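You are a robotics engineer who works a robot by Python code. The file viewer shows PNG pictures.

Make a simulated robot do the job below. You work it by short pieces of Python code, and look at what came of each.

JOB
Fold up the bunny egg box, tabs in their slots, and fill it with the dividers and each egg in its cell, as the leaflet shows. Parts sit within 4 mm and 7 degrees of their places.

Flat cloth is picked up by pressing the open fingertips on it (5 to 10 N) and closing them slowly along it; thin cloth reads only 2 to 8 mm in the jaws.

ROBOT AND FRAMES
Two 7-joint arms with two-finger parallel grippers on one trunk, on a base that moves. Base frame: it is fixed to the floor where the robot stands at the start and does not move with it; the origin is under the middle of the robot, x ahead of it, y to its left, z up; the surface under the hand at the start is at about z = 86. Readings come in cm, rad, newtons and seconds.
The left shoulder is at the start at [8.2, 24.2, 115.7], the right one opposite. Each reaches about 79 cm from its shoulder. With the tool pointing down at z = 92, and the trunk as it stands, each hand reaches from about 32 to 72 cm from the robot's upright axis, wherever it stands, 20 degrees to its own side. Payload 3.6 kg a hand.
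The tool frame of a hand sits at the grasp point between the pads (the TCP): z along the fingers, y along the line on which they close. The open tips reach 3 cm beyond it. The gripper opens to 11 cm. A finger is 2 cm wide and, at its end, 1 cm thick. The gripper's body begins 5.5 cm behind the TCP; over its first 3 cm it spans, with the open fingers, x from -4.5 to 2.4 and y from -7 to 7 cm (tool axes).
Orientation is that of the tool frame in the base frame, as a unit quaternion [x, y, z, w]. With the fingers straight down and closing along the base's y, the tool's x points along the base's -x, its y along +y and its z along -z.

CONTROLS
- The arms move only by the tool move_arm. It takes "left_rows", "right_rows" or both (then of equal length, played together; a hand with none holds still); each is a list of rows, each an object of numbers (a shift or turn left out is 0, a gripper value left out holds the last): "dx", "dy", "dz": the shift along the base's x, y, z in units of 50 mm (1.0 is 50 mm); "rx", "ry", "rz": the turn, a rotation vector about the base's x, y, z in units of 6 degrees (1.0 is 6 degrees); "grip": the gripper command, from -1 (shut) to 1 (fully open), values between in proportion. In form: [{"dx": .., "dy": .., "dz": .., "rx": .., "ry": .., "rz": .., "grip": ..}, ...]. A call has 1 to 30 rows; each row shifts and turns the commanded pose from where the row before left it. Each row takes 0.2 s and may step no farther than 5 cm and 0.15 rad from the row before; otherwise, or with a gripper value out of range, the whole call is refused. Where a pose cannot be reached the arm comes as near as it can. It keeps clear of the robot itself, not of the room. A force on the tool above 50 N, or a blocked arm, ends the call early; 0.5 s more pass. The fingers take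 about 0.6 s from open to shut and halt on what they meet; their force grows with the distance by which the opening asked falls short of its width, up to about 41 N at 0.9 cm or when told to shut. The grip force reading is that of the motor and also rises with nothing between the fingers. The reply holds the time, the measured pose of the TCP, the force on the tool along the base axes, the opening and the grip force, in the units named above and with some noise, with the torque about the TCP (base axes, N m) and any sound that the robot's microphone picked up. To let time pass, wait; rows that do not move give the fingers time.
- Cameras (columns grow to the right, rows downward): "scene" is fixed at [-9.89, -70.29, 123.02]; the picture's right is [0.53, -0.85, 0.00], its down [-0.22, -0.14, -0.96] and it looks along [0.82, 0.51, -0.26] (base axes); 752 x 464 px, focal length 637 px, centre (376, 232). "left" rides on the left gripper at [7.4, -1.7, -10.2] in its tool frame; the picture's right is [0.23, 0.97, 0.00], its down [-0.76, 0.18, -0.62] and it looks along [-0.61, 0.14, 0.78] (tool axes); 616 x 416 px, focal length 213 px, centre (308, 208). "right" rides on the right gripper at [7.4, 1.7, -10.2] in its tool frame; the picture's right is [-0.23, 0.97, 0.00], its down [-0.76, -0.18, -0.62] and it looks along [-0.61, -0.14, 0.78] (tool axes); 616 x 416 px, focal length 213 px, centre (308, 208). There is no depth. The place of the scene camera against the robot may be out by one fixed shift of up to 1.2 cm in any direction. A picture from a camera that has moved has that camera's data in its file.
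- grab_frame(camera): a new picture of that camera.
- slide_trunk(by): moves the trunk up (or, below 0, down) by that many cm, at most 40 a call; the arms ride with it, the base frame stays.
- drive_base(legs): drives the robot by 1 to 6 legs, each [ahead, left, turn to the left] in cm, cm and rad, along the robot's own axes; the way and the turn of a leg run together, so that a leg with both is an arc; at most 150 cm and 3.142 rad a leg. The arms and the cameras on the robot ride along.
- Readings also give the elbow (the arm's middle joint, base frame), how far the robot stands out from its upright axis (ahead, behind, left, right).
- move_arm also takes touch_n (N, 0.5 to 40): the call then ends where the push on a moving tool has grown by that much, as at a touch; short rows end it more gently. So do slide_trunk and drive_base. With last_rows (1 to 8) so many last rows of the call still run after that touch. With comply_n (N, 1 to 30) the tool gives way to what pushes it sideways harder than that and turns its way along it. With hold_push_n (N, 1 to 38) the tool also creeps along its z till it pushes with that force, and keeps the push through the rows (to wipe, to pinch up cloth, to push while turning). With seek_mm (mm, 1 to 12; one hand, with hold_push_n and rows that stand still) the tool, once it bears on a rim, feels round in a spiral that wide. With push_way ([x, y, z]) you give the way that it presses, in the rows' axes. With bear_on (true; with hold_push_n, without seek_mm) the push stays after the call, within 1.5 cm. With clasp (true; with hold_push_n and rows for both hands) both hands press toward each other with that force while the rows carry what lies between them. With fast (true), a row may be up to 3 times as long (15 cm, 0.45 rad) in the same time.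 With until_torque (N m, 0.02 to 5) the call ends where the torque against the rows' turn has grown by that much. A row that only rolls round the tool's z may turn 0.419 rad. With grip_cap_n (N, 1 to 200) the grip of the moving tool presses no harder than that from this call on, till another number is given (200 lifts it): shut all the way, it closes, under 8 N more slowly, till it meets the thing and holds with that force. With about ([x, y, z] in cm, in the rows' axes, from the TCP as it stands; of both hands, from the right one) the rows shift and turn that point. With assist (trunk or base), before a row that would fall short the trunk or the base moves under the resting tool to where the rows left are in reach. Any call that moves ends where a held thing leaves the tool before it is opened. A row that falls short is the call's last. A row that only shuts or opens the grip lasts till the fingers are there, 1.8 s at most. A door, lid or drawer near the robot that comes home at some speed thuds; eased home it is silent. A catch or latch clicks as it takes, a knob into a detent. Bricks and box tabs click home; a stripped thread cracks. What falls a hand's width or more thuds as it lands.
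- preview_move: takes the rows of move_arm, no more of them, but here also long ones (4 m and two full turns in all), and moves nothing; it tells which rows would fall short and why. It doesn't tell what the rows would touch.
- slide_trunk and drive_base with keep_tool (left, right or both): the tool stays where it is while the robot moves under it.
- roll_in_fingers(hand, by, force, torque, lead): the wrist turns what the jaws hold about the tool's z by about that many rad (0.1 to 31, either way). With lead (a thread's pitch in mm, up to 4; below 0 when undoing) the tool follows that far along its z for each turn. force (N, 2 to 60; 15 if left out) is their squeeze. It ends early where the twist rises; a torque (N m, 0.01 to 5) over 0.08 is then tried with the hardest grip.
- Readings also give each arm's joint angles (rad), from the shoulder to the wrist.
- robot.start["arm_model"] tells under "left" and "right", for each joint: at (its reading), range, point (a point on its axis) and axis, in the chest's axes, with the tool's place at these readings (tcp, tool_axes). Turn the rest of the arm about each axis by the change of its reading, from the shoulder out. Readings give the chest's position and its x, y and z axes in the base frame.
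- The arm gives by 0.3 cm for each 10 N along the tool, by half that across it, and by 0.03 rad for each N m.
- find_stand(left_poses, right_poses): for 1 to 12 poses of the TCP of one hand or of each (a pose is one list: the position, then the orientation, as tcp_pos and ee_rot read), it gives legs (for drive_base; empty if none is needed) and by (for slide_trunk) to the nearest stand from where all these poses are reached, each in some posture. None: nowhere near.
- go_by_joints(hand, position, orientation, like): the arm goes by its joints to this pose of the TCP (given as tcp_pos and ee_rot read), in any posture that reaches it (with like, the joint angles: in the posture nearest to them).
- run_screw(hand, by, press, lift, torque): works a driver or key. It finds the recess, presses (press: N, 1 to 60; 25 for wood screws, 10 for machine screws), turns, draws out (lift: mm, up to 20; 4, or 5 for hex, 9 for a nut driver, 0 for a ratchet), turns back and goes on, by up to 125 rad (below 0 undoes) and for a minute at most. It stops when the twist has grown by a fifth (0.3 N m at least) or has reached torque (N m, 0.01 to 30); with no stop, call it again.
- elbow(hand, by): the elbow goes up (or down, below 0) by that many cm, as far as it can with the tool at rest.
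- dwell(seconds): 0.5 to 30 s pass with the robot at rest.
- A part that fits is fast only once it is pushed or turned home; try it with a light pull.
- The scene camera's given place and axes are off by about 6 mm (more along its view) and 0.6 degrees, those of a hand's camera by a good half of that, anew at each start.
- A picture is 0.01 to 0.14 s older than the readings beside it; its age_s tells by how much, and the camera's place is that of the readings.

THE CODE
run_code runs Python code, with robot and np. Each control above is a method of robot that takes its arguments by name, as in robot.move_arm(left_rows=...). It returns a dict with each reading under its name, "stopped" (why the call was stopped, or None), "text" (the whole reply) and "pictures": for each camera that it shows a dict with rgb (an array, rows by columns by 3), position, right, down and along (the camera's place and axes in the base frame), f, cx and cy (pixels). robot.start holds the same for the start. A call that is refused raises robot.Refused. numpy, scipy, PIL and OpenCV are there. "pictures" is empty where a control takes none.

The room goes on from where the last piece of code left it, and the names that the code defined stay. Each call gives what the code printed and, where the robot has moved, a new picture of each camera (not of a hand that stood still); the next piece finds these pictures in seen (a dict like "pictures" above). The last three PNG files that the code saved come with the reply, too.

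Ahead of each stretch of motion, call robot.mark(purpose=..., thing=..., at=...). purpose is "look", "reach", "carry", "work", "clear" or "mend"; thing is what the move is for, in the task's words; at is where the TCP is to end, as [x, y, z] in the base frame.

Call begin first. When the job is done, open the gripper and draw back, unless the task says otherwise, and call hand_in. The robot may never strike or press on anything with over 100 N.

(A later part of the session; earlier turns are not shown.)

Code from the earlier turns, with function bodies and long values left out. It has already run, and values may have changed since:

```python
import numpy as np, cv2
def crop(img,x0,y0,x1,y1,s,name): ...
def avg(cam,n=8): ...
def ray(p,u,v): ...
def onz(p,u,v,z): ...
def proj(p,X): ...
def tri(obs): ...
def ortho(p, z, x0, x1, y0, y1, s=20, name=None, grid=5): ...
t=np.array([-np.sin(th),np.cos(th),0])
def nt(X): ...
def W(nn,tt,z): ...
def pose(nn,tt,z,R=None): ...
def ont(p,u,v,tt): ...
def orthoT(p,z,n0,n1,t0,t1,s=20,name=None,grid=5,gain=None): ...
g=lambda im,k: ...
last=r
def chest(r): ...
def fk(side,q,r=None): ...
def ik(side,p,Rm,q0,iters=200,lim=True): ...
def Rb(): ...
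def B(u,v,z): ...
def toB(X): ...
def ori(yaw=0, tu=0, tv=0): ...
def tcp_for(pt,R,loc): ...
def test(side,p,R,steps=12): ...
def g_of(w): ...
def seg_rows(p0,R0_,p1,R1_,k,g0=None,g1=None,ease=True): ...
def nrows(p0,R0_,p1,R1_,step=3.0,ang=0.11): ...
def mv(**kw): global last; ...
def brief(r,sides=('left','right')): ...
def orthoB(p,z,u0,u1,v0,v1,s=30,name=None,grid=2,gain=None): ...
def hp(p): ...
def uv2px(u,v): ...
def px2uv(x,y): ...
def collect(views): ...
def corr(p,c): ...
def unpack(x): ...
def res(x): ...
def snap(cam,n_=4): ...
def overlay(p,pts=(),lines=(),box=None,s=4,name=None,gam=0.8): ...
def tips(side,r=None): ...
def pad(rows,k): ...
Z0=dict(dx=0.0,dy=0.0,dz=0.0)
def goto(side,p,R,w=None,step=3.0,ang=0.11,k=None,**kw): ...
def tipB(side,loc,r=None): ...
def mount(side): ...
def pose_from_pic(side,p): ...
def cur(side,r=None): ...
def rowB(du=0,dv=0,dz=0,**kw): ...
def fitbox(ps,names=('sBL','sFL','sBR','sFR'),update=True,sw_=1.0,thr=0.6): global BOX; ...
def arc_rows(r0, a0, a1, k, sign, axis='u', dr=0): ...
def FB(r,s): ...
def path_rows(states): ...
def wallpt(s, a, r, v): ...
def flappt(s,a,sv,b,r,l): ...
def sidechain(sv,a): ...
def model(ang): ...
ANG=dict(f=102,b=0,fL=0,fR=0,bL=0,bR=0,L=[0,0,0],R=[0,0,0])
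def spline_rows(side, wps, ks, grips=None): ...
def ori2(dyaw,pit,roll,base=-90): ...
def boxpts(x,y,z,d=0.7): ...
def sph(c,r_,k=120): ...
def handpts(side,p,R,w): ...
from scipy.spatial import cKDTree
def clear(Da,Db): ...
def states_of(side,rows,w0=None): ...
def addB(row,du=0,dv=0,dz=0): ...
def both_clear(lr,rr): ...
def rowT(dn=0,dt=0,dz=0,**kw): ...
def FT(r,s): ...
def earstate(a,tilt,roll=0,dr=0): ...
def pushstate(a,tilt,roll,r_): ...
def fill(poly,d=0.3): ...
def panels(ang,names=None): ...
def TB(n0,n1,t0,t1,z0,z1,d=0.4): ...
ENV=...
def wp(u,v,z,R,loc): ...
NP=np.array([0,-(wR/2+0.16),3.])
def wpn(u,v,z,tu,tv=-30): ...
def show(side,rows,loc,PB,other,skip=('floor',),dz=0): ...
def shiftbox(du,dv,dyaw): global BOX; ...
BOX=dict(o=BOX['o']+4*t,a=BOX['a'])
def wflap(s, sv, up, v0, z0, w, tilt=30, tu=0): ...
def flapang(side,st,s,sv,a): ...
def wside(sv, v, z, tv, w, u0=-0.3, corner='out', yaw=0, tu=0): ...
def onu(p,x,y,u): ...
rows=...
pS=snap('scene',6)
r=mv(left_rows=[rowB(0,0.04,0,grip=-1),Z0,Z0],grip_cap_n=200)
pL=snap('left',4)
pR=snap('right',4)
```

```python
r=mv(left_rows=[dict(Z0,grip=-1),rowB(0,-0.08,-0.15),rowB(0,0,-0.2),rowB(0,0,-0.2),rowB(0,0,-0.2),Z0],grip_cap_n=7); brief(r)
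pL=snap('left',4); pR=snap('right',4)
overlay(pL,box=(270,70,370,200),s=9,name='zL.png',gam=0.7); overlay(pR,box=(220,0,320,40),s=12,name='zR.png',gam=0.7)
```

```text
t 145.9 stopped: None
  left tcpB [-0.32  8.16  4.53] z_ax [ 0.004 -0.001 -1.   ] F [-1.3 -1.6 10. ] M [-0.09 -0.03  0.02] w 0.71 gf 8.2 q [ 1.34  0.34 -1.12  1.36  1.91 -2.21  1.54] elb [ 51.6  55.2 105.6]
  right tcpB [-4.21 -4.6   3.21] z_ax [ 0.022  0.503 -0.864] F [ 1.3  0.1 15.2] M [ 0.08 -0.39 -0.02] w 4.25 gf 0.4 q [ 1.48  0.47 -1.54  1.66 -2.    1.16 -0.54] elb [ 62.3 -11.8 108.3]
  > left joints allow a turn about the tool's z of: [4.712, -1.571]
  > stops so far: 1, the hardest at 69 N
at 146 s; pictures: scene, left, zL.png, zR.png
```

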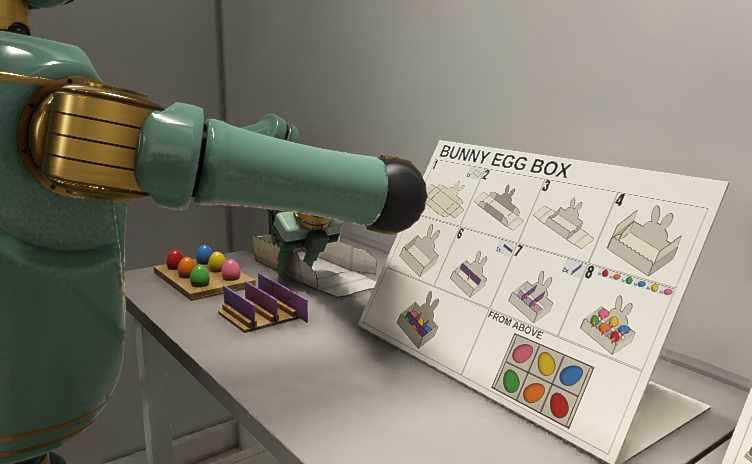

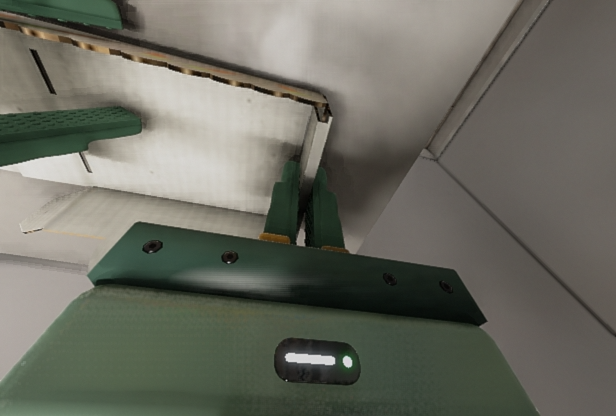

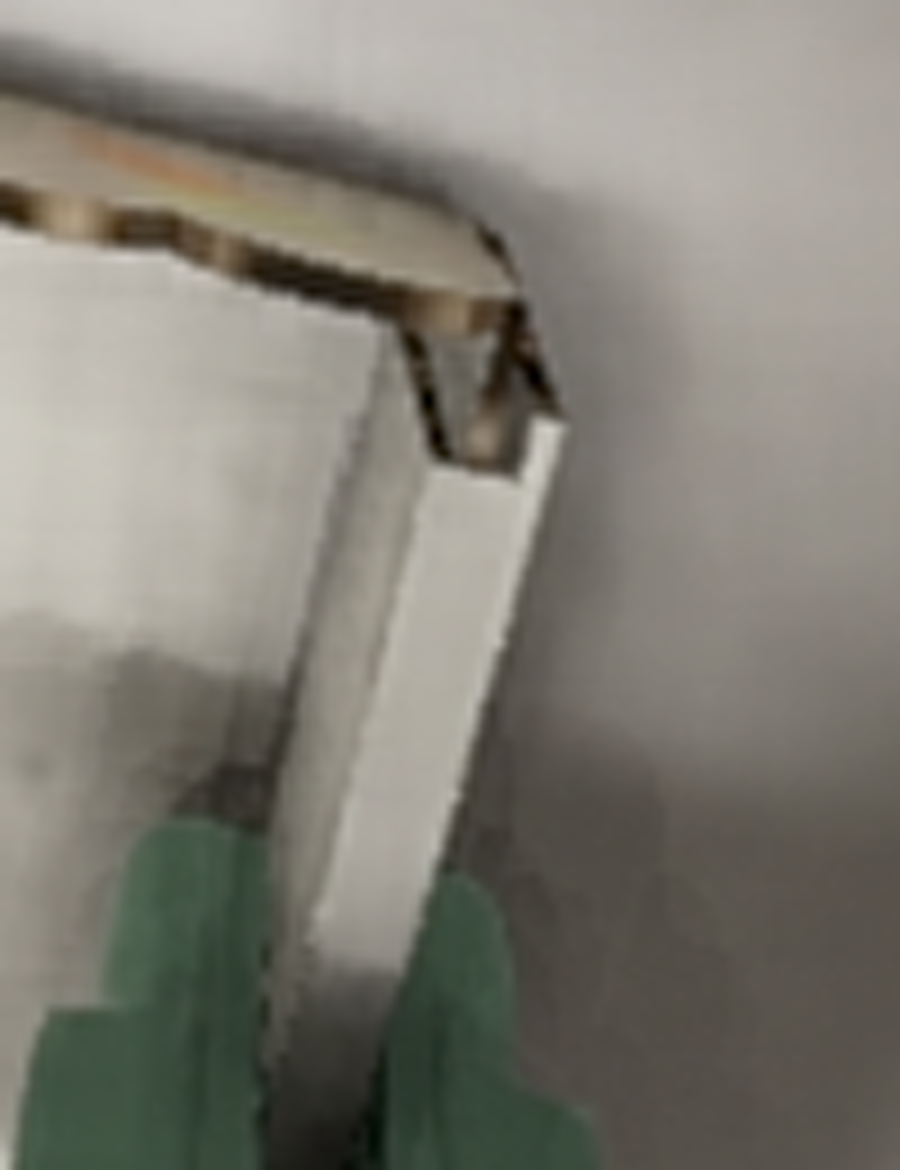

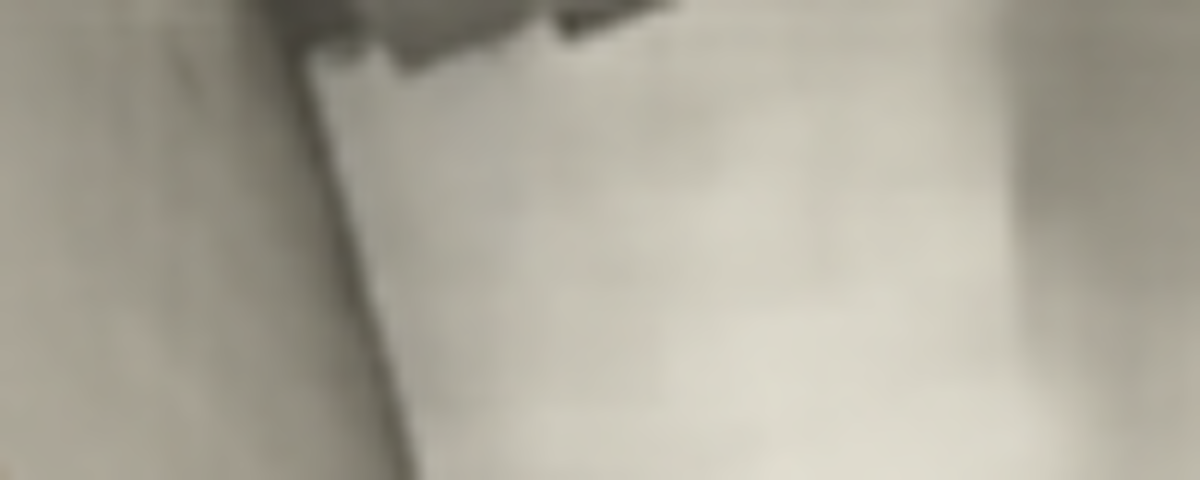

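```python
print([l for l in last['text'].split('\n') if not l.startswith(('left_','right_','chest','robot','stands','trunk'))])
robot.mark(purpose='work',thing='left inner panel (check that the tabs hold)',at=cur('left')[0].tolist())
r=mv(left_rows=[rowB(0,0,0.25,grip=g_of(1.0)),dict(Z0,grip=g_of(1.7)),Z0],grip_cap_n=200); brief(r)
pL=snap('left',4); pR=snap('right',4)
overlay(pL,box=(250,70,370,200),s=9,name='zL.png',gam=0.7); overlay(pR,box=(220,0,320,40),s=12,name='zR.png',gam=0.7)
```

```text
['clock: 145.9', "left joints allow a turn about the tool's z of: [4.712, -1.571]", 'stops so far: 1, the hardest at 69 N']
t 146.6 stopped: None
  left tcpB [-0.36  8.33  4.45] z_ax [ 0.005  0.002 -1.   ] F [ 0.6 -0.9 -0.4] M [0.01 0.01 0.  ] w 1.76 gf 0.0 q [ 1.34  0.34 -1.12  1.36  1.9  -2.2   1.54] elb [ 51.6  55.6 105. ]
  right tcpB [-4.16 -4.43  3.11] z_ax [ 0.02   0.502 -0.865] F [-0.8 -2.9 14.6] M [ 0.04 -0.34  0.02] w 4.24 gf 0.0 q [ 1.48  0.48 -1.54  1.66 -2.    1.16 -0.54] elb [ 62.6 -11.6 108.3]
  > left joints allow a turn about the tool's z of: [4.712, -1.571]
  > stops so far: 1, the hardest at 69 N
at 147 s; pictures: scene, left, zL.png, zR.png
```

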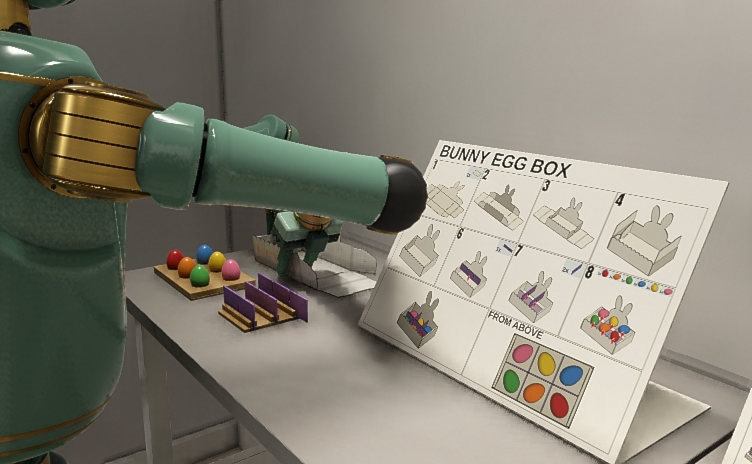

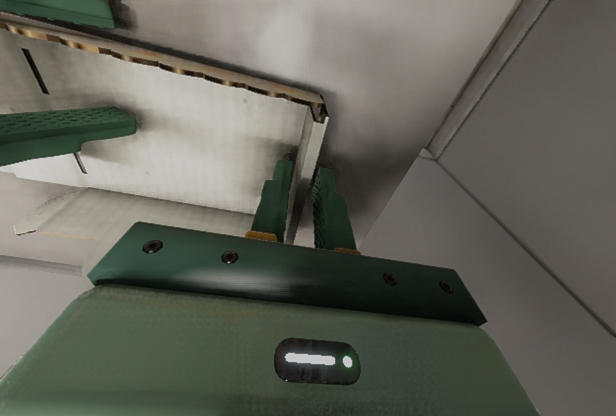

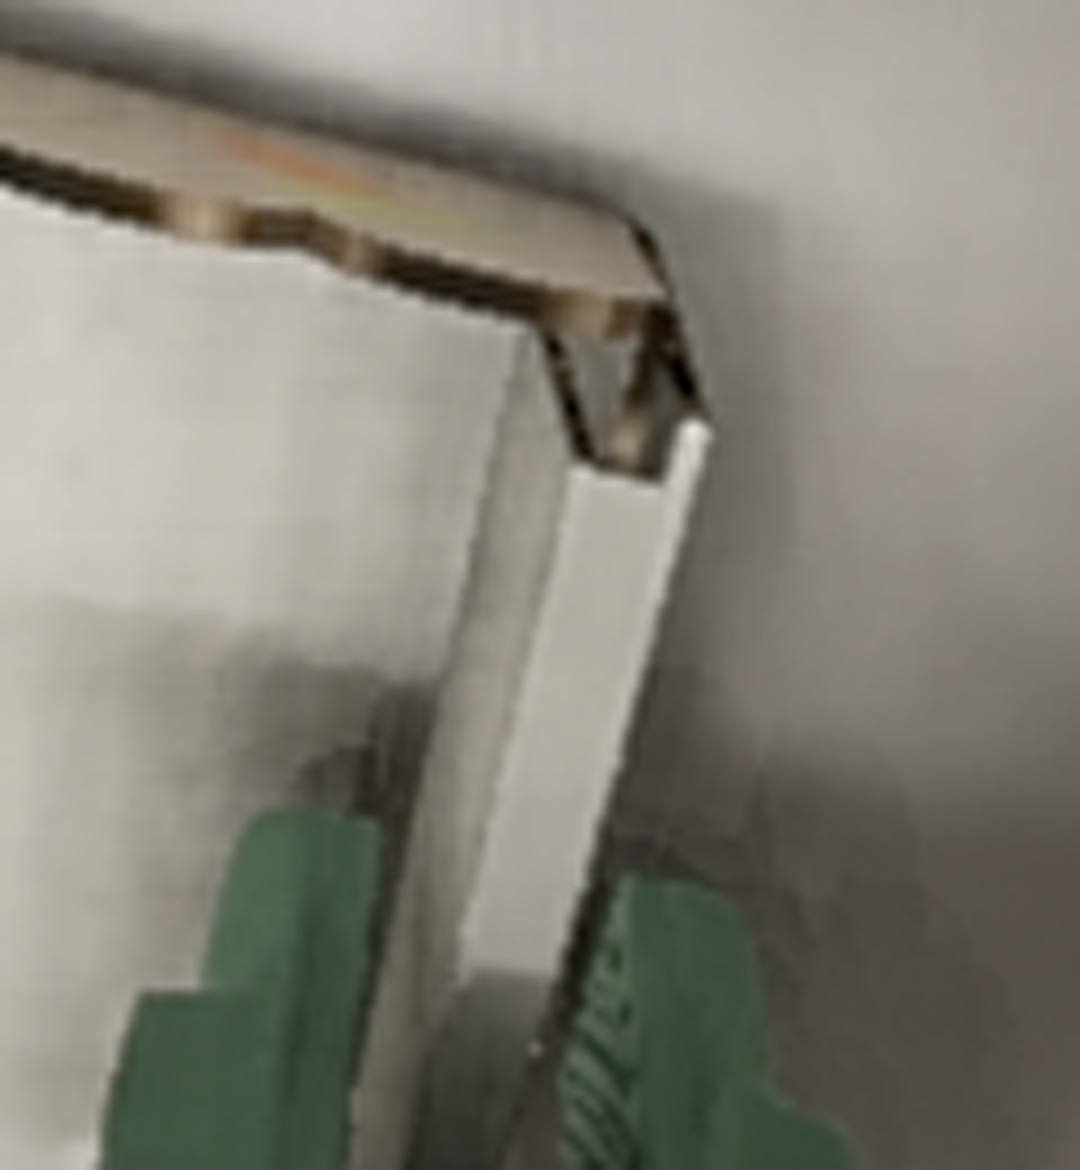

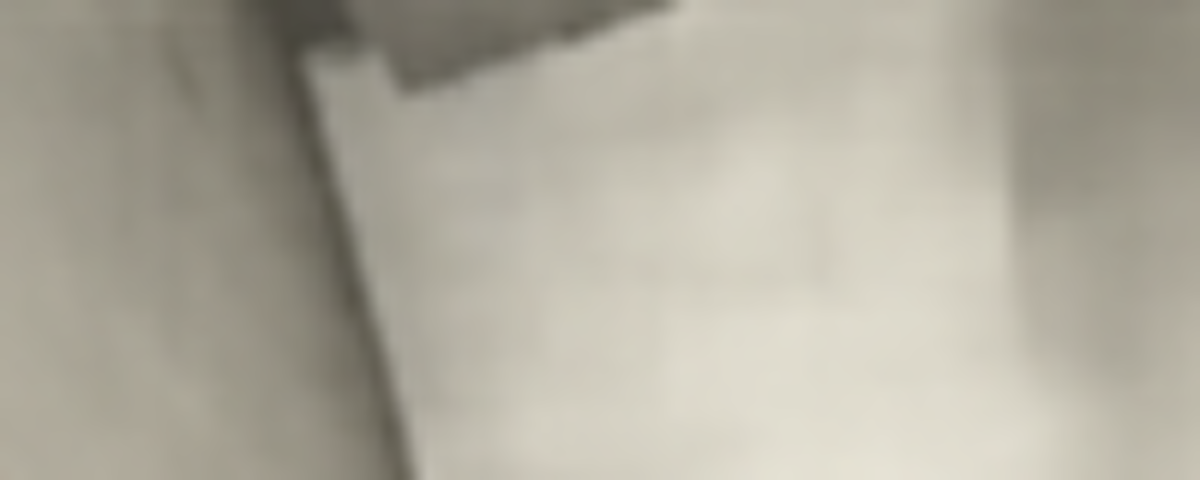

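```python
for nm,(x,y) in {'corner':(220+402/12,95/12),'edge':(220+545/12,40/12),'slot_in0':(220+570/12,43/12),'slot_in1':(220+672/12,5/12)}.items(): print(nm,np.round(toB(onz(pR,x,y,86.2)),2))
robot.mark(purpose='work',thing='left double wall (press the tabs home and hold the box)',at=(cur('left')[0]-[0,0,0.3]).tolist())
r=mv(left_rows=[rowB(0,-0.1,0,grip=-1),Z0,Z0,Z0],grip_cap_n=18); brief(r,['left'])
r=mv(left_rows=[rowB(0,0,-0.25),rowB(0,0,-0.25),rowB(0,0,-0.25),Z0]); brief(r)
pL=snap('left',4); pR=snap('right',4)
overlay(pL,box=(250,70,370,200),s=9,name='zL.png',gam=0.7); overlay(pR,box=(220,0,320,40),s=12,name='zR.png',gam=0.7)
```

```text
corner [-4.93  8.02  0.2 ]
edge [-4.14  8.    0.2 ]
slot_in0 [-4.01  7.94  0.2 ]
slot_in1 [-3.46  7.92  0.2 ]
t 148.2 stopped: None
  left tcpB [-0.36  8.29  4.45] z_ax [ 0.006 -0.001 -1.   ] F [1.6 0.3 0. ] M [-0.02  0.33  0.04] w 0.62 gf 20.3 q [ 1.34  0.34 -1.13  1.36  1.9  -2.2   1.54] elb [ 51.9  55.2 105.1]
  > left joints allow a turn about the tool's z of: [4.712, -1.571]
  > stops so far: 1, the hardest at 69 N
t 149.1 stopped: None
  left tcpB [-0.37  8.3   4.44] z_ax [ 0.007 -0.002 -1.   ] F [-2.4  1.2 16.9] M [0.01 0.13 0.09] w 0.62 gf 20.1 q [ 1.34  0.34 -1.12  1.35  1.9  -2.2   1.53] elb [ 51.6  54.9 105. ]
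  right tcpB [-4.26 -4.5   3.2 ] z_ax [ 0.023  0.505 -0.863] F [ 1.1 -2.6 16.7] M [ 0.03 -0.44 -0.02] w 4.25 gf 1.0 q [ 1.48  0.47 -1.54  1.66 -2.    1.15 -0.54] elb [ 62.4 -11.7 108.2]
  > left joints allow a turn about the tool's z of: [4.712, -1.571]
  > stops so far: 1, the hardest at 69 N
at 149 s; pictures: scene, left, zL.png, zR.png
```

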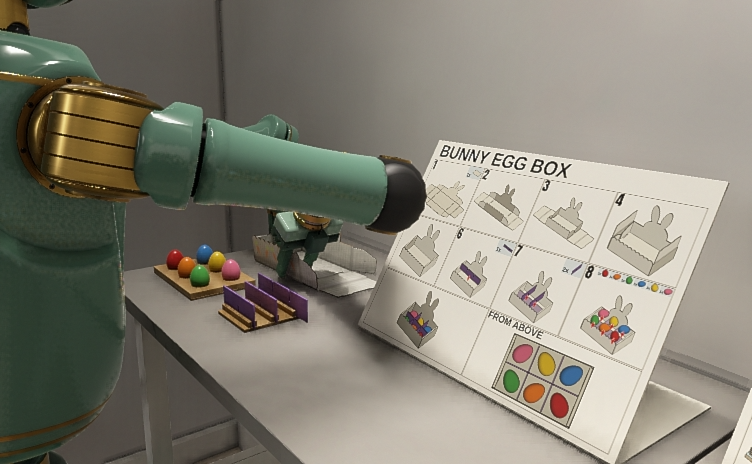

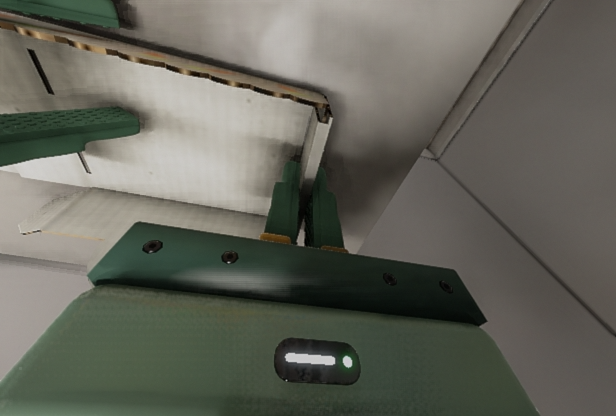

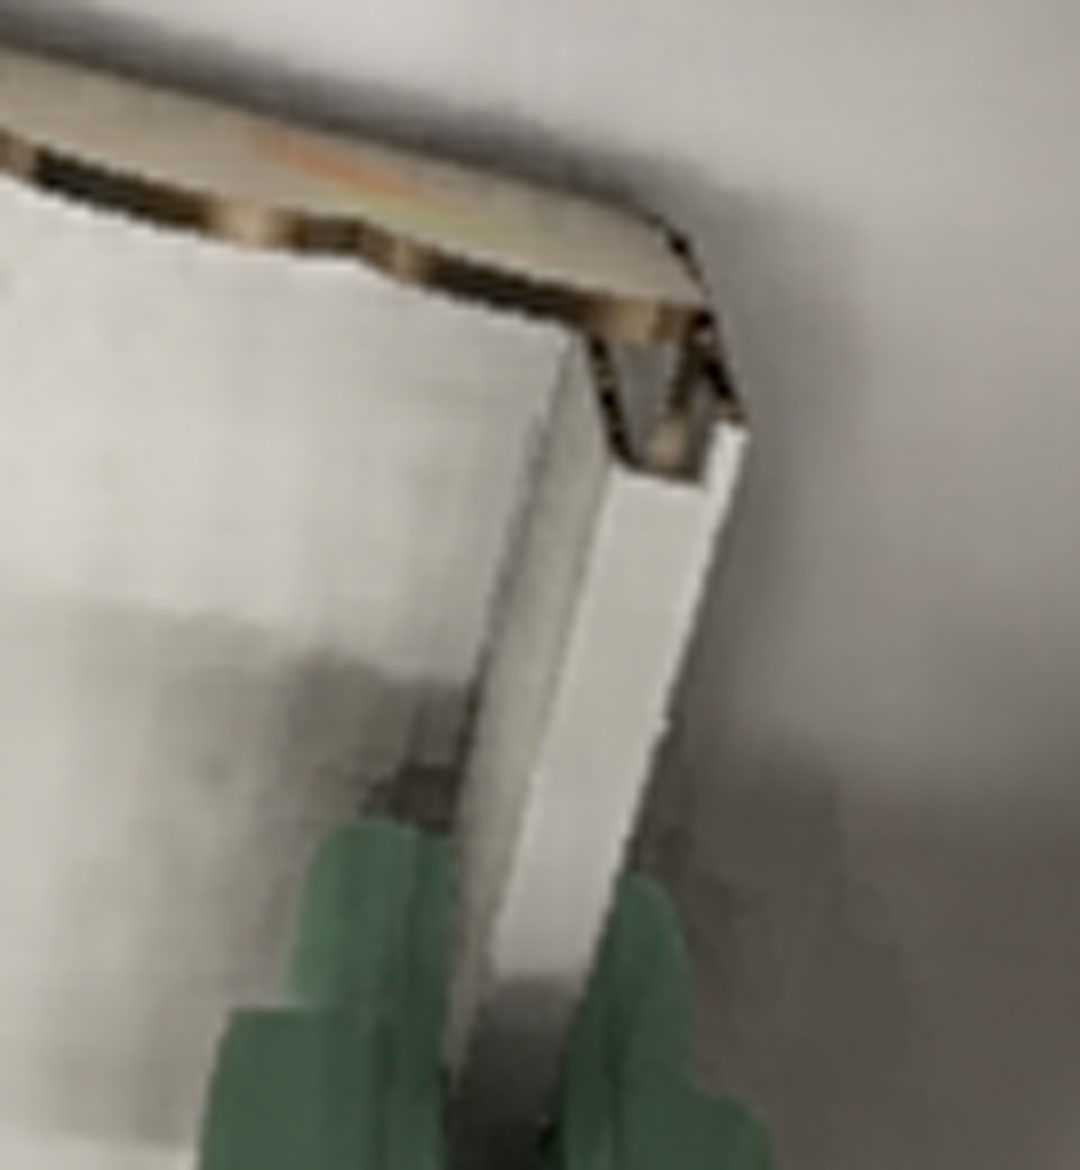

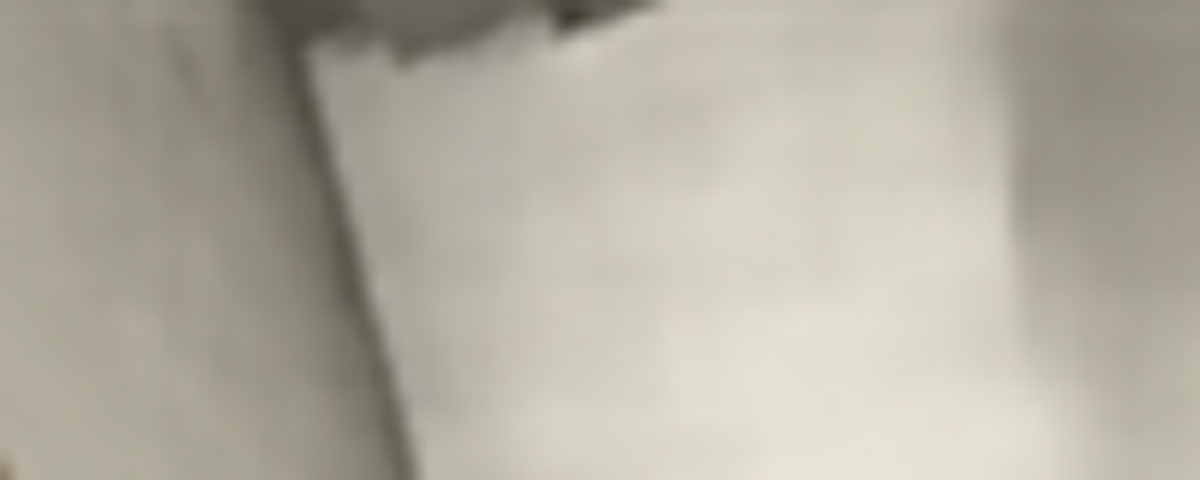

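```python
LOG=[]
def mv(**kw):
    global last
    r=robot.move_arm(**kw); last=r; LOG.append({k:v for k,v in r.items() if k!='pictures'}); return r
print(list(last.keys()))
orthoB(pR,0.2,-7,7,-10,9,s=50,name='oR.png',grid=1)
ANG.update(L=[90,90,90],f=85,b=86,fL=90,bL=90)
overlay(pR,lines=[l for i,l in enumerate(model(ANG)) if i not in (7,12)],s=2,name='ovR.png')
```

```text
['stopped', 'text', 'clock', 'left_tcp_pos', 'left_ee_rot', 'left_contact_force', 'left_moment', 'left_width', 'left_finger_force', 'left_joint angles', 'left_elbow', 'right_tcp_pos', 'right_ee_rot', 'right_contact_force', 'right_still pressing with', 'right_moment', 'right_width', 'right_finger_force', 'right_joint angles', 'right_elbow', "left joints allow a turn about the tool's z of", 'trunk travel left (down, up)', 'robot x, y, heading', 'stands out', 'chest position', 'chest axes', 'stops so far', 'pictures']
at 149 s; pictures: oR.png, ovR.png
```

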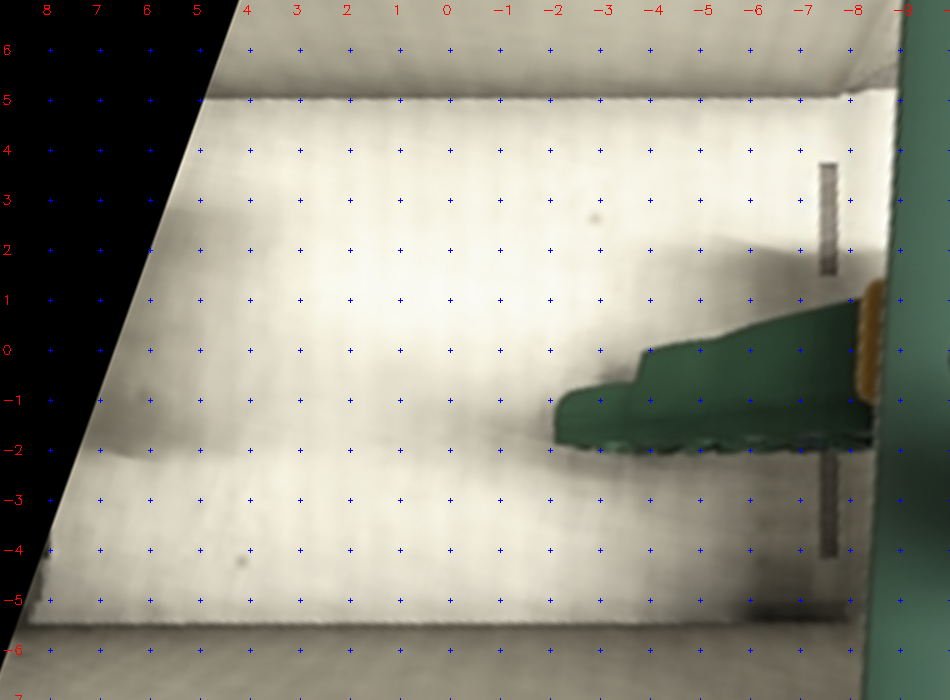

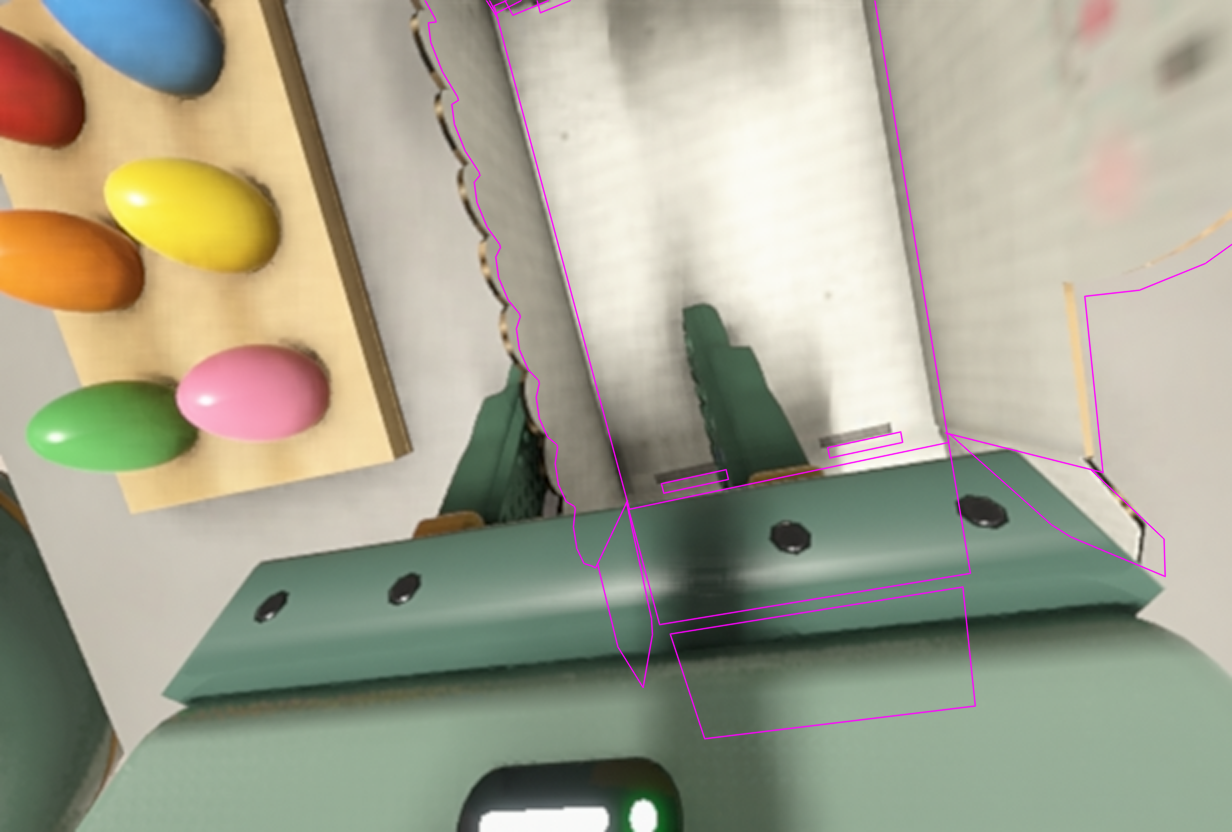

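```python
shiftbox(-0.2,0.35,0.1); BOX0=dict(BOX); DT=8.0
BOX=dict(o=BOX0['o']+DT*t,a=BOX0['a']); print(nt(BOX['o']))
LT=cKDTree(ENV['leaflet'])
def armcheck(side,sts):
    q=np.array(last[side+'_joint angles']); out=[]
    for p,R,w in sts:
        q,e=ik(side,p,R.as_matrix(),q); pts=fk(side,q)[2]
        seg=np.linspace(pts[3],pts[5],25); out.append((round(float(LT.query(seg)[0].min()),1),round(float(e),3),np.round(q,2)))
    return out
pre=[(0.5,12.0,3.0,3.0,30,-2),(3.8,12.2,5.8,1.0,30,-8),(9.4,12.3,5.4,0,30,-14),(10.3,10.8,2.2,0,30,-14)]
wbR=[wflap(1,-1,*x) for x in pre]
SW=[(7.7,10.7,0.5,-12),(5.6,10.9,1.5,-8),(4.0,10.3,2.6,-4),(2.8,9.0,3.3,-1),(2.6,7.4,3.1,0),(3.3,6.1,2.0,0),(4.25,5.5,0.75,0)]
wb2=[wflap(1,-1,a,b,1.6,w,30,tu) for a,b,w,tu in SW]
rr=spline_rows('right',wbR+wb2,[3,3,3,2,2,1,1,2,2,2,2],[x[3] for x in pre]+[x[2] for x in SW])
pl,Rl=cur('left'); Lh=handpts('left',pl+DT*t,Rl,0.6); PB=panels(ANG); sts=states_of('right',rr)
for st,ac in zip(sts,armcheck('right',sts)):
    H=handpts('right',*st); print(np.round(toB(st[0]),1),round(st[2],1),flapang('right',st,1,-1,87),clear(H,{k:PB[k] for k in('bR','fR','front')}),clear(H,{k:PB[k] for k in('back','earR')}),clear(H,Lh)[0],clear(H,ENV),ac[:2])
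print(robot.preview_move(right_rows=rr)['text'])
```

```text
[75.2 38.3 86. ]
[ -2.  -13.1   4. ] 3.8 None (0.6, 'fingers', 'fR') (5.1, 'fingers', 'back') 10.9 (5.3, 'body', 'long') (9.2, 0.0)
[  0.3 -13.3   4.8] 3.4 None (2.9, 'fingers', 'fR') (3.7, 'fingers', 'back') 11.2 (7.8, 'body', 'long') (8.5, 0.0)
[  2.6 -13.5   5.7] 3.0 None (2.0, 'fingers', 'bR') (3.1, 'fingers', 'back') 11.5 (10.3, 'body', 'long') (8.0, 0.0)
[  3.2 -13.6   6.6] 2.3 None (1.8, 'fingers', 'bR') (3.2, 'fingers', 'back') 11.9 (11.0, 'body', 'long') (8.2, 0.0)
[  3.9 -13.7   7.6] 1.7 None (2.0, 'fingers', 'bR') (3.3, 'fingers', 'back') 12.3 (11.1, 'wrist', 'leaflet') (8.5, 0.0)
[  4.5 -13.8   8.5] 1.0 None (2.7, 'fingers', 'bR') (3.7, 'fingers', 'back') 12.8 (11.1, 'wrist', 'leaflet') (8.7, 0.0)
[  6.1 -13.8   8.4] 0.7 None (2.4, 'fingers', 'bR') (3.4, 'fingers', 'back') 12.9 (11.2, 'wrist', 'leaflet') (8.4, 0.0)
[  7.7 -13.8   8.2] 0.3 None (1.9, 'fingers', 'bR') (3.6, 'fingers', 'back') 13.0 (11.2, 'wrist', 'leaflet') (8.1, 0.0)
[  9.3 -13.8   8.1] 0.0 None (2.1, 'fingers', 'bR') (4.7, 'fingers', 'back') 13.3 (11.4, 'wrist', 'leaflet') (7.9, 0.0)
[  9.8 -13.1   6.5] 0.0 None (1.0, 'fingers', 'bR') (4.5, 'fingers', 'back') 12.1 (12.2, 'wrist', 'leaflet') (7.8, 0.0)
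[ 10.2 -12.3   4.9] 0.0 (-57, 4.9, 3.0) (1.0, 'fingers', 'bR') (4.0, 'fingers', 'back') 11.2 (13.2, 'wrist', 'leaflet') (7.9, 0.0)
[  9.1 -12.3   4.6] 0.2 (-22, 4.8, 3.0) (0.1, 'fingers', 'bR') (3.3, 'fingers', 'back') 10.8 (13.1, 'wrist', 'leaflet') (7.9, 0.0)
[  8.  -12.3   4.3] 0.5 (-5, 4.7, 3.0) (0.1, 'fingers', 'bR') (2.4, 'fingers', 'back') 10.5 (12.9, 'wrist', 'leaflet') (8.0, 0.0)
[  6.6 -12.5   4.3] 1.5 (28, 3.2, 3.7) (0.0, 'fingers', 'bR') (1.9, 'fingers', 'back') 10.6 (12.6, 'wrist', 'leaflet') (7.8, 0.0)
[  5.7 -11.9   4.3] 2.6 (57, 2.3, 1.9) (0.0, 'fingers', 'bR') (1.6, 'fingers', 'back') 9.9 (12.8, 'body', 'tray') (8.1, 0.0)
[  5.4 -11.2   4.3] 3.0 (76, 2.6, 1.8) (0.0, 'fingers', 'bR') (1.7, 'fingers', 'back') 9.2 (12.5, 'body', 'tray') (8.4, 0.0)
[  5.1 -10.5   4.2] 3.3 (90, 3.2, 1.8) (0.1, 'fingers', 'bR') (1.4, 'fingers', 'back') 8.5 (12.2, 'body', 'tray') (8.8, 0.0)
[ 4.9 -9.7  4.2] 3.2 (110, 2.4, 1.9) (0.1, 'fingers', 'bR') (1.1, 'fingers', 'back') 7.7 (12.0, 'body', 'tray') (9.3, 0.0)
[ 4.8 -8.9  4.2] 3.1 (124, 2.9, 1.9) (0.0, 'fingers', 'bR') (0.9, 'fingers', 'back') 7.0 (11.8, 'body', 'tray') (9.8, 0.0)
[ 4.9 -8.3  4.2] 2.5 (139, 3.0, 1.9) (0.1, 'fingers', 'bR') (0.7, 'fingers', 'back') 6.4 (11.7, 'body', 'tray') (10.3, 0.0)
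[ 5.  -7.6  4.2] 2.0 (150, 3.4, 1.9) (0.1, 'fingers', 'bR') (0.5, 'fingers', 'back') 5.8 (11.7, 'body', 'tray') (10.7, 0.0)
[ 5.1 -7.3  4.2] 1.4 (160, 3.4, 1.9) (0.1, 'fingers', 'bR') (0.3, 'fingers', 'back') 5.6 (11.9, 'body', 'tray') (11.0, 0.0)
[ 5.3 -7.   4.2] 0.8 (169, 3.6, 2.0) (0.1, 'fingers', 'bR') (0.2, 'fingers', 'back') 5.4 (12.0, 'body', 'tray') (11.2, 0.0)
every row is in reach
at 149 s; pictures: scene
```

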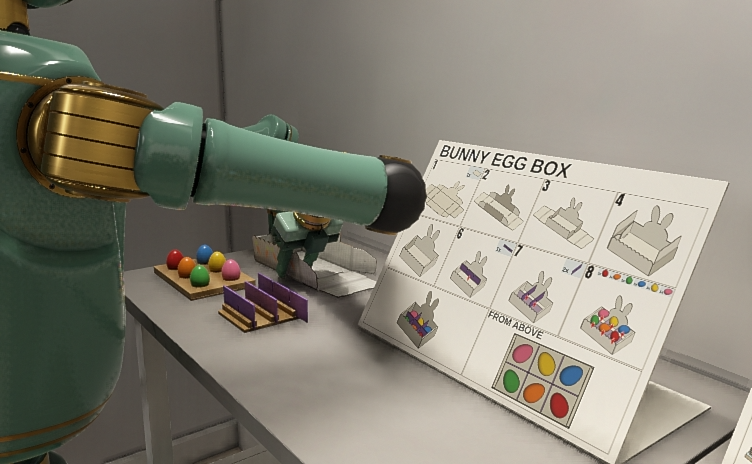

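```python
R0=ori(-90,0,-30)
wbR=[wp(-6.15,-12.1,1.4,R0,NP),wp(-6.3,-12.4,5.3,R0,NP),wflap(-1,-1,7.9,12.4,5.1,0.4),wflap(-1,-1,7.9,10.9,2.0,0)]
rr=spline_rows('right',wbR,[1,4,3,2],[4.2,4.0,0.4,0]); addB(rr[0],dz=0.5)
lr=pad([rowB(0,0,0.45)]+[rowT(dt=d) for d in (1.2,2,2,1.8,1.0)],len(rr))
sts=states_of('right',rr)
for st in sts:
    st=(st[0]-[0,0,0.5],st[1],st[2]); H=handpts('right',*st); print(np.round(toB(st[0]),1),round(st[2],1),clear(H,{k:PB[k] for k in('fR','front')}),clear(H,ENV))
print(both_clear(lr,rr))
pv=robot.preview_move(left_rows=lr,right_rows=rr)['text']; print(pv)
if pv.startswith('every'):
    robot.mark(purpose='carry',thing='egg box (slide it left for room; right hand to the front-right flap)',at=(pl+DT*t).tolist())
    r=mv(left_rows=lr,right_rows=rr); brief(r)
    pL=snap('left',2); pR=snap('right',3)
    overlay(pR,lines=[l for i,l in enumerate(model(ANG)) if i not in (7,12)],s=2,name='ovR.png'); orthoB(pR,0.2,-7,7,-19,0,s=50,name='oR.png',grid=1)
```

```text
[ -3.9 -13.6   4. ] 4.2 (0.3, 'fingers', 'fR') (4.0, 'body', 'long')
[ -3.9 -13.7   5. ] 4.2 (0.3, 'fingers', 'fR') (4.5, 'body', 'long')
[ -4.  -13.7   5.9] 4.1 (0.3, 'fingers', 'fR') (5.2, 'body', 'long')
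[ -4.  -13.8   6.9] 4.0 (0.8, 'fingers', 'fR') (5.8, 'fingers', 'tray')
[ -4.  -13.9   7.9] 4.0 (1.6, 'fingers', 'fR') (6.3, 'fingers', 'tray')
[ -5.6 -13.9   7.8] 2.8 (2.0, 'fingers', 'fR') (5.5, 'fingers', 'tray')
[ -7.2 -13.9   7.8] 1.6 (1.5, 'fingers', 'fR') (4.7, 'fingers', 'tray')
[ -8.8 -13.9   7.7] 0.4 (2.1, 'fingers', 'fR') (4.0, 'fingers', 'tray')
[ -8.7 -13.1   6.1] 0.2 (1.5, 'fingers', 'fR') (3.0, 'fingers', 'tray')
[ -8.6 -12.4   4.6] 0.0 (1.2, 'fingers', 'fR') (2.6, 'body', 'long')
[3.5, 5.0, 7.3, 9.5, 11.7, 12.6, 12.8, 13.1, 11.9, 10.8]
every row is in reach
t 151.5 stopped: None
  left tcpB [-0.13  7.81  4.49] z_ax [ 0.008 -0.004 -1.   ] F [ 0.4 -2.3  7.5] M [-0.1  -0.   -0.01] w 0.62 gf 20.0 q [ 1.3   0.48 -1.04  1.37  1.9  -2.21  1.38] elb [ 49.1  59.2 104.5]
  right tcpB [ -8.66 -12.54   4.3 ] z_ax [-0.015  0.489 -0.872] F [ 0.3 -0.6  0.1] M [0.02 0.01 0.02] w 0.0 gf 31.7 q [ 1.5   0.49 -1.56  1.82 -2.05  1.19 -0.46] elb [ 62.4 -12.4 108.8]
  > left joints allow a turn about the tool's z of: [4.538, -1.745]
  > right joints allow a turn about the tool's z of: [4.014, -2.618]
  > stops so far: 1, the hardest at 69 N
at 152 s; pictures: scene, right, left, ovR.png, oR.png
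```

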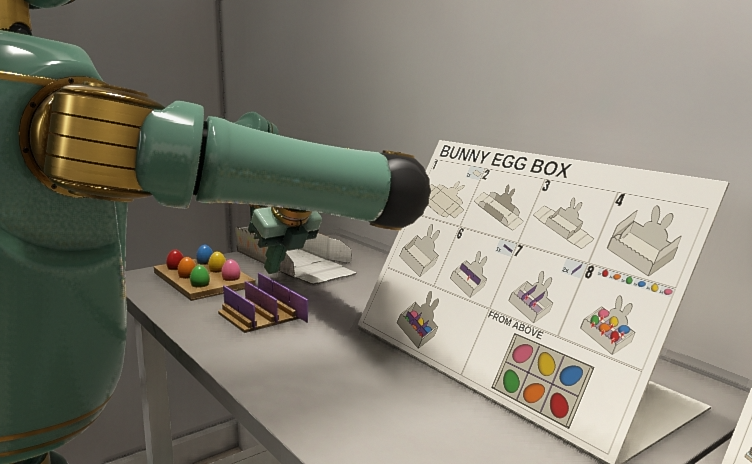

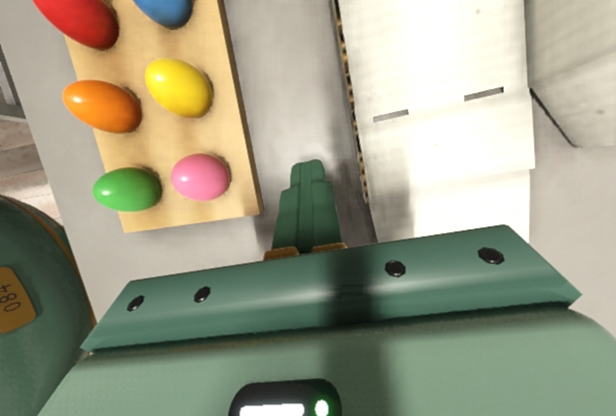

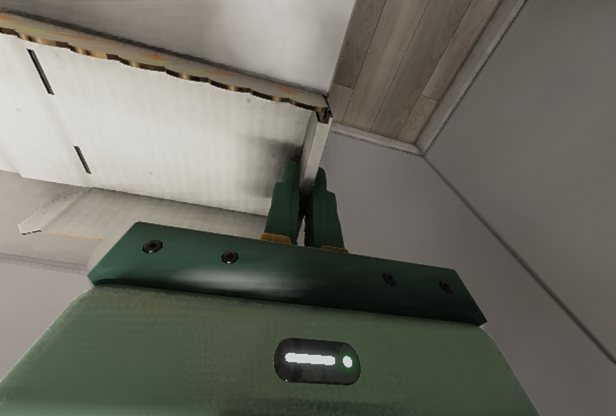

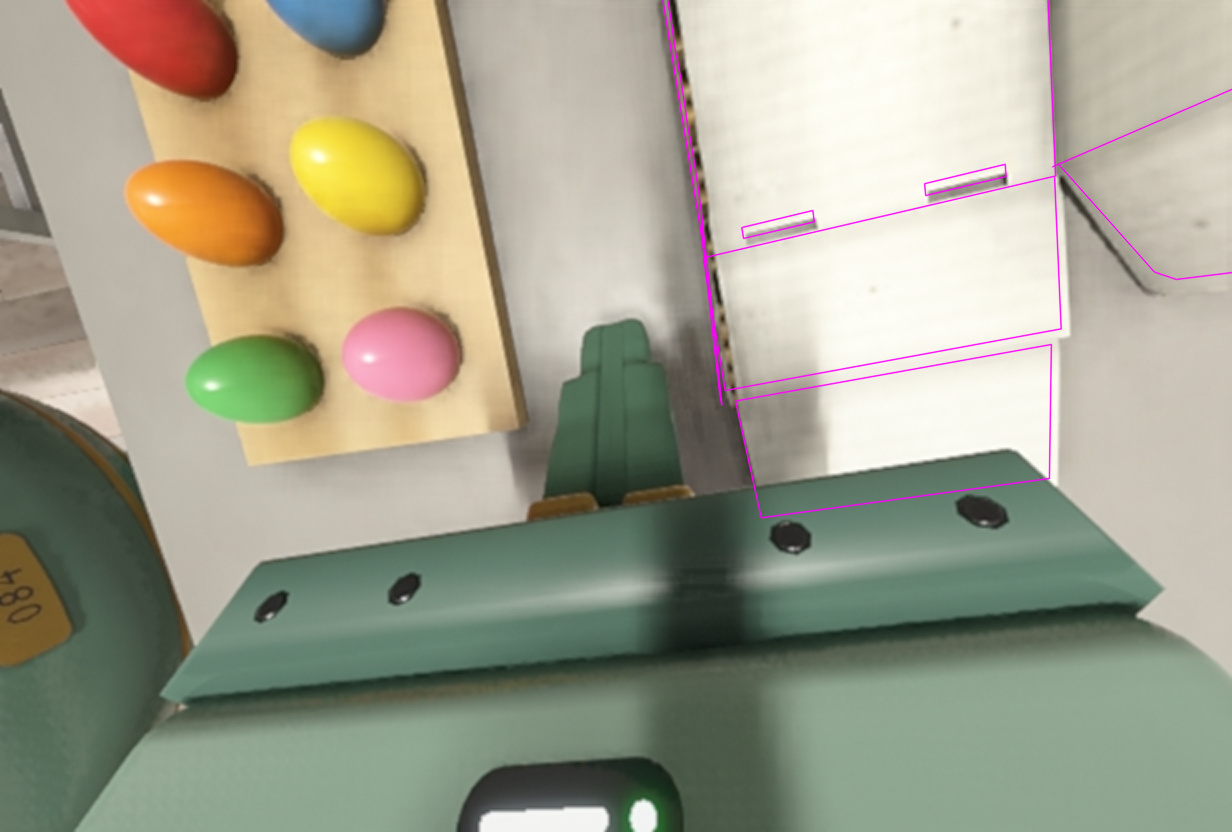

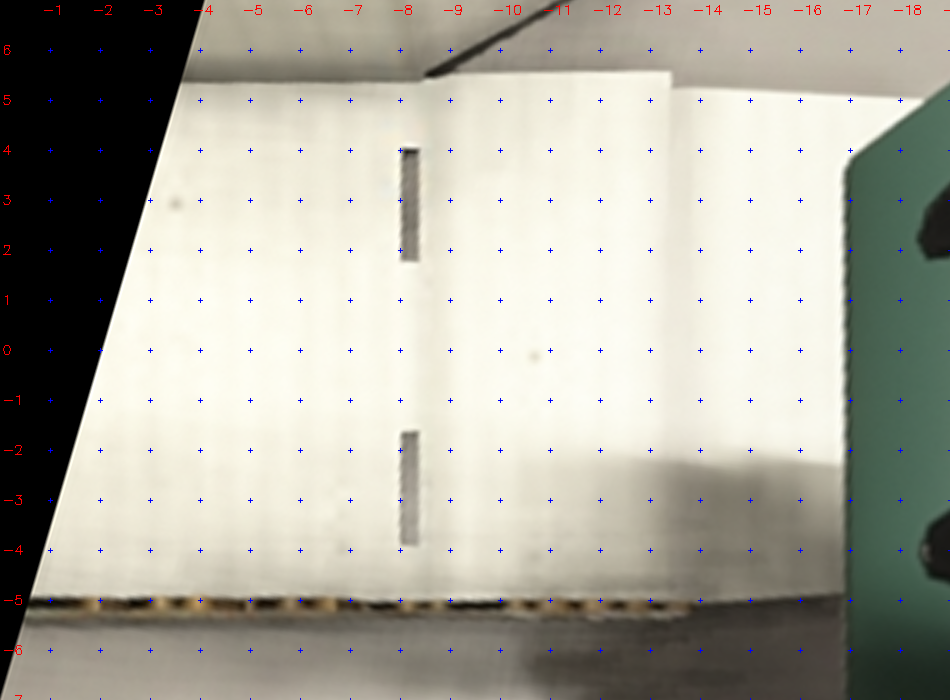

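```python
shiftbox(0.08,-0.25,0.1)
SWf=[(5.7,10.9,1.5),(4.1,10.3,2.6),(2.9,9.0,3.3),(2.7,7.4,3.1),(3.4,6.1,2.0),(4.25,5.5,0.68)]
wb=[wflap(-1,-1,a,b,1.7,w) for a,b,w in SWf]
rr=spline_rows('right',wb,[2,1,2,2,2,2],[x[2] for x in SWf])+[Z0]*2
print(robot.preview_move(right_rows=rr)['text'],min(both_clear([],rr)))
robot.mark(purpose='work',thing='front-right corner flap (fold it in)',at=wb[-1][0].tolist())
r=mv(right_rows=rr); brief(r)
pR=snap('right',3); pL=snap('left',2); overlay(pR,s=2,name='ovR.png'); overlay(pL,s=2,name='ovL.png')
```

```text
every row is in reach 5.0
t 155.2 stopped: None
  left tcpB [-0.11  8.23  4.51] z_ax [ 0.007  0.001 -1.   ] F [-2.8 -1.   9.2] M [ 0.   -0.16 -0.02] w 0.63 gf 20.4 q [ 1.3   0.48 -1.04  1.36  1.9  -2.21  1.38] elb [ 49.2  59.2 104.6]
  right tcpB [-5.01 -6.91  4.41] z_ax [ 0.003  0.502 -0.865] F [ 2.  -0.7  0.3] M [ 0.02 -0.11 -0.37] w 0.57 gf 27.5 q [ 1.51  0.31 -1.55  1.55 -2.    1.18 -0.54] elb [ 63.6  -6.7 108.9]
  > right joints allow a turn about the tool's z of: [4.014, -2.443]
  > stops so far: 1, the hardest at 69 N
at 155 s; pictures: scene, right, ovR.png, ovL.png
```

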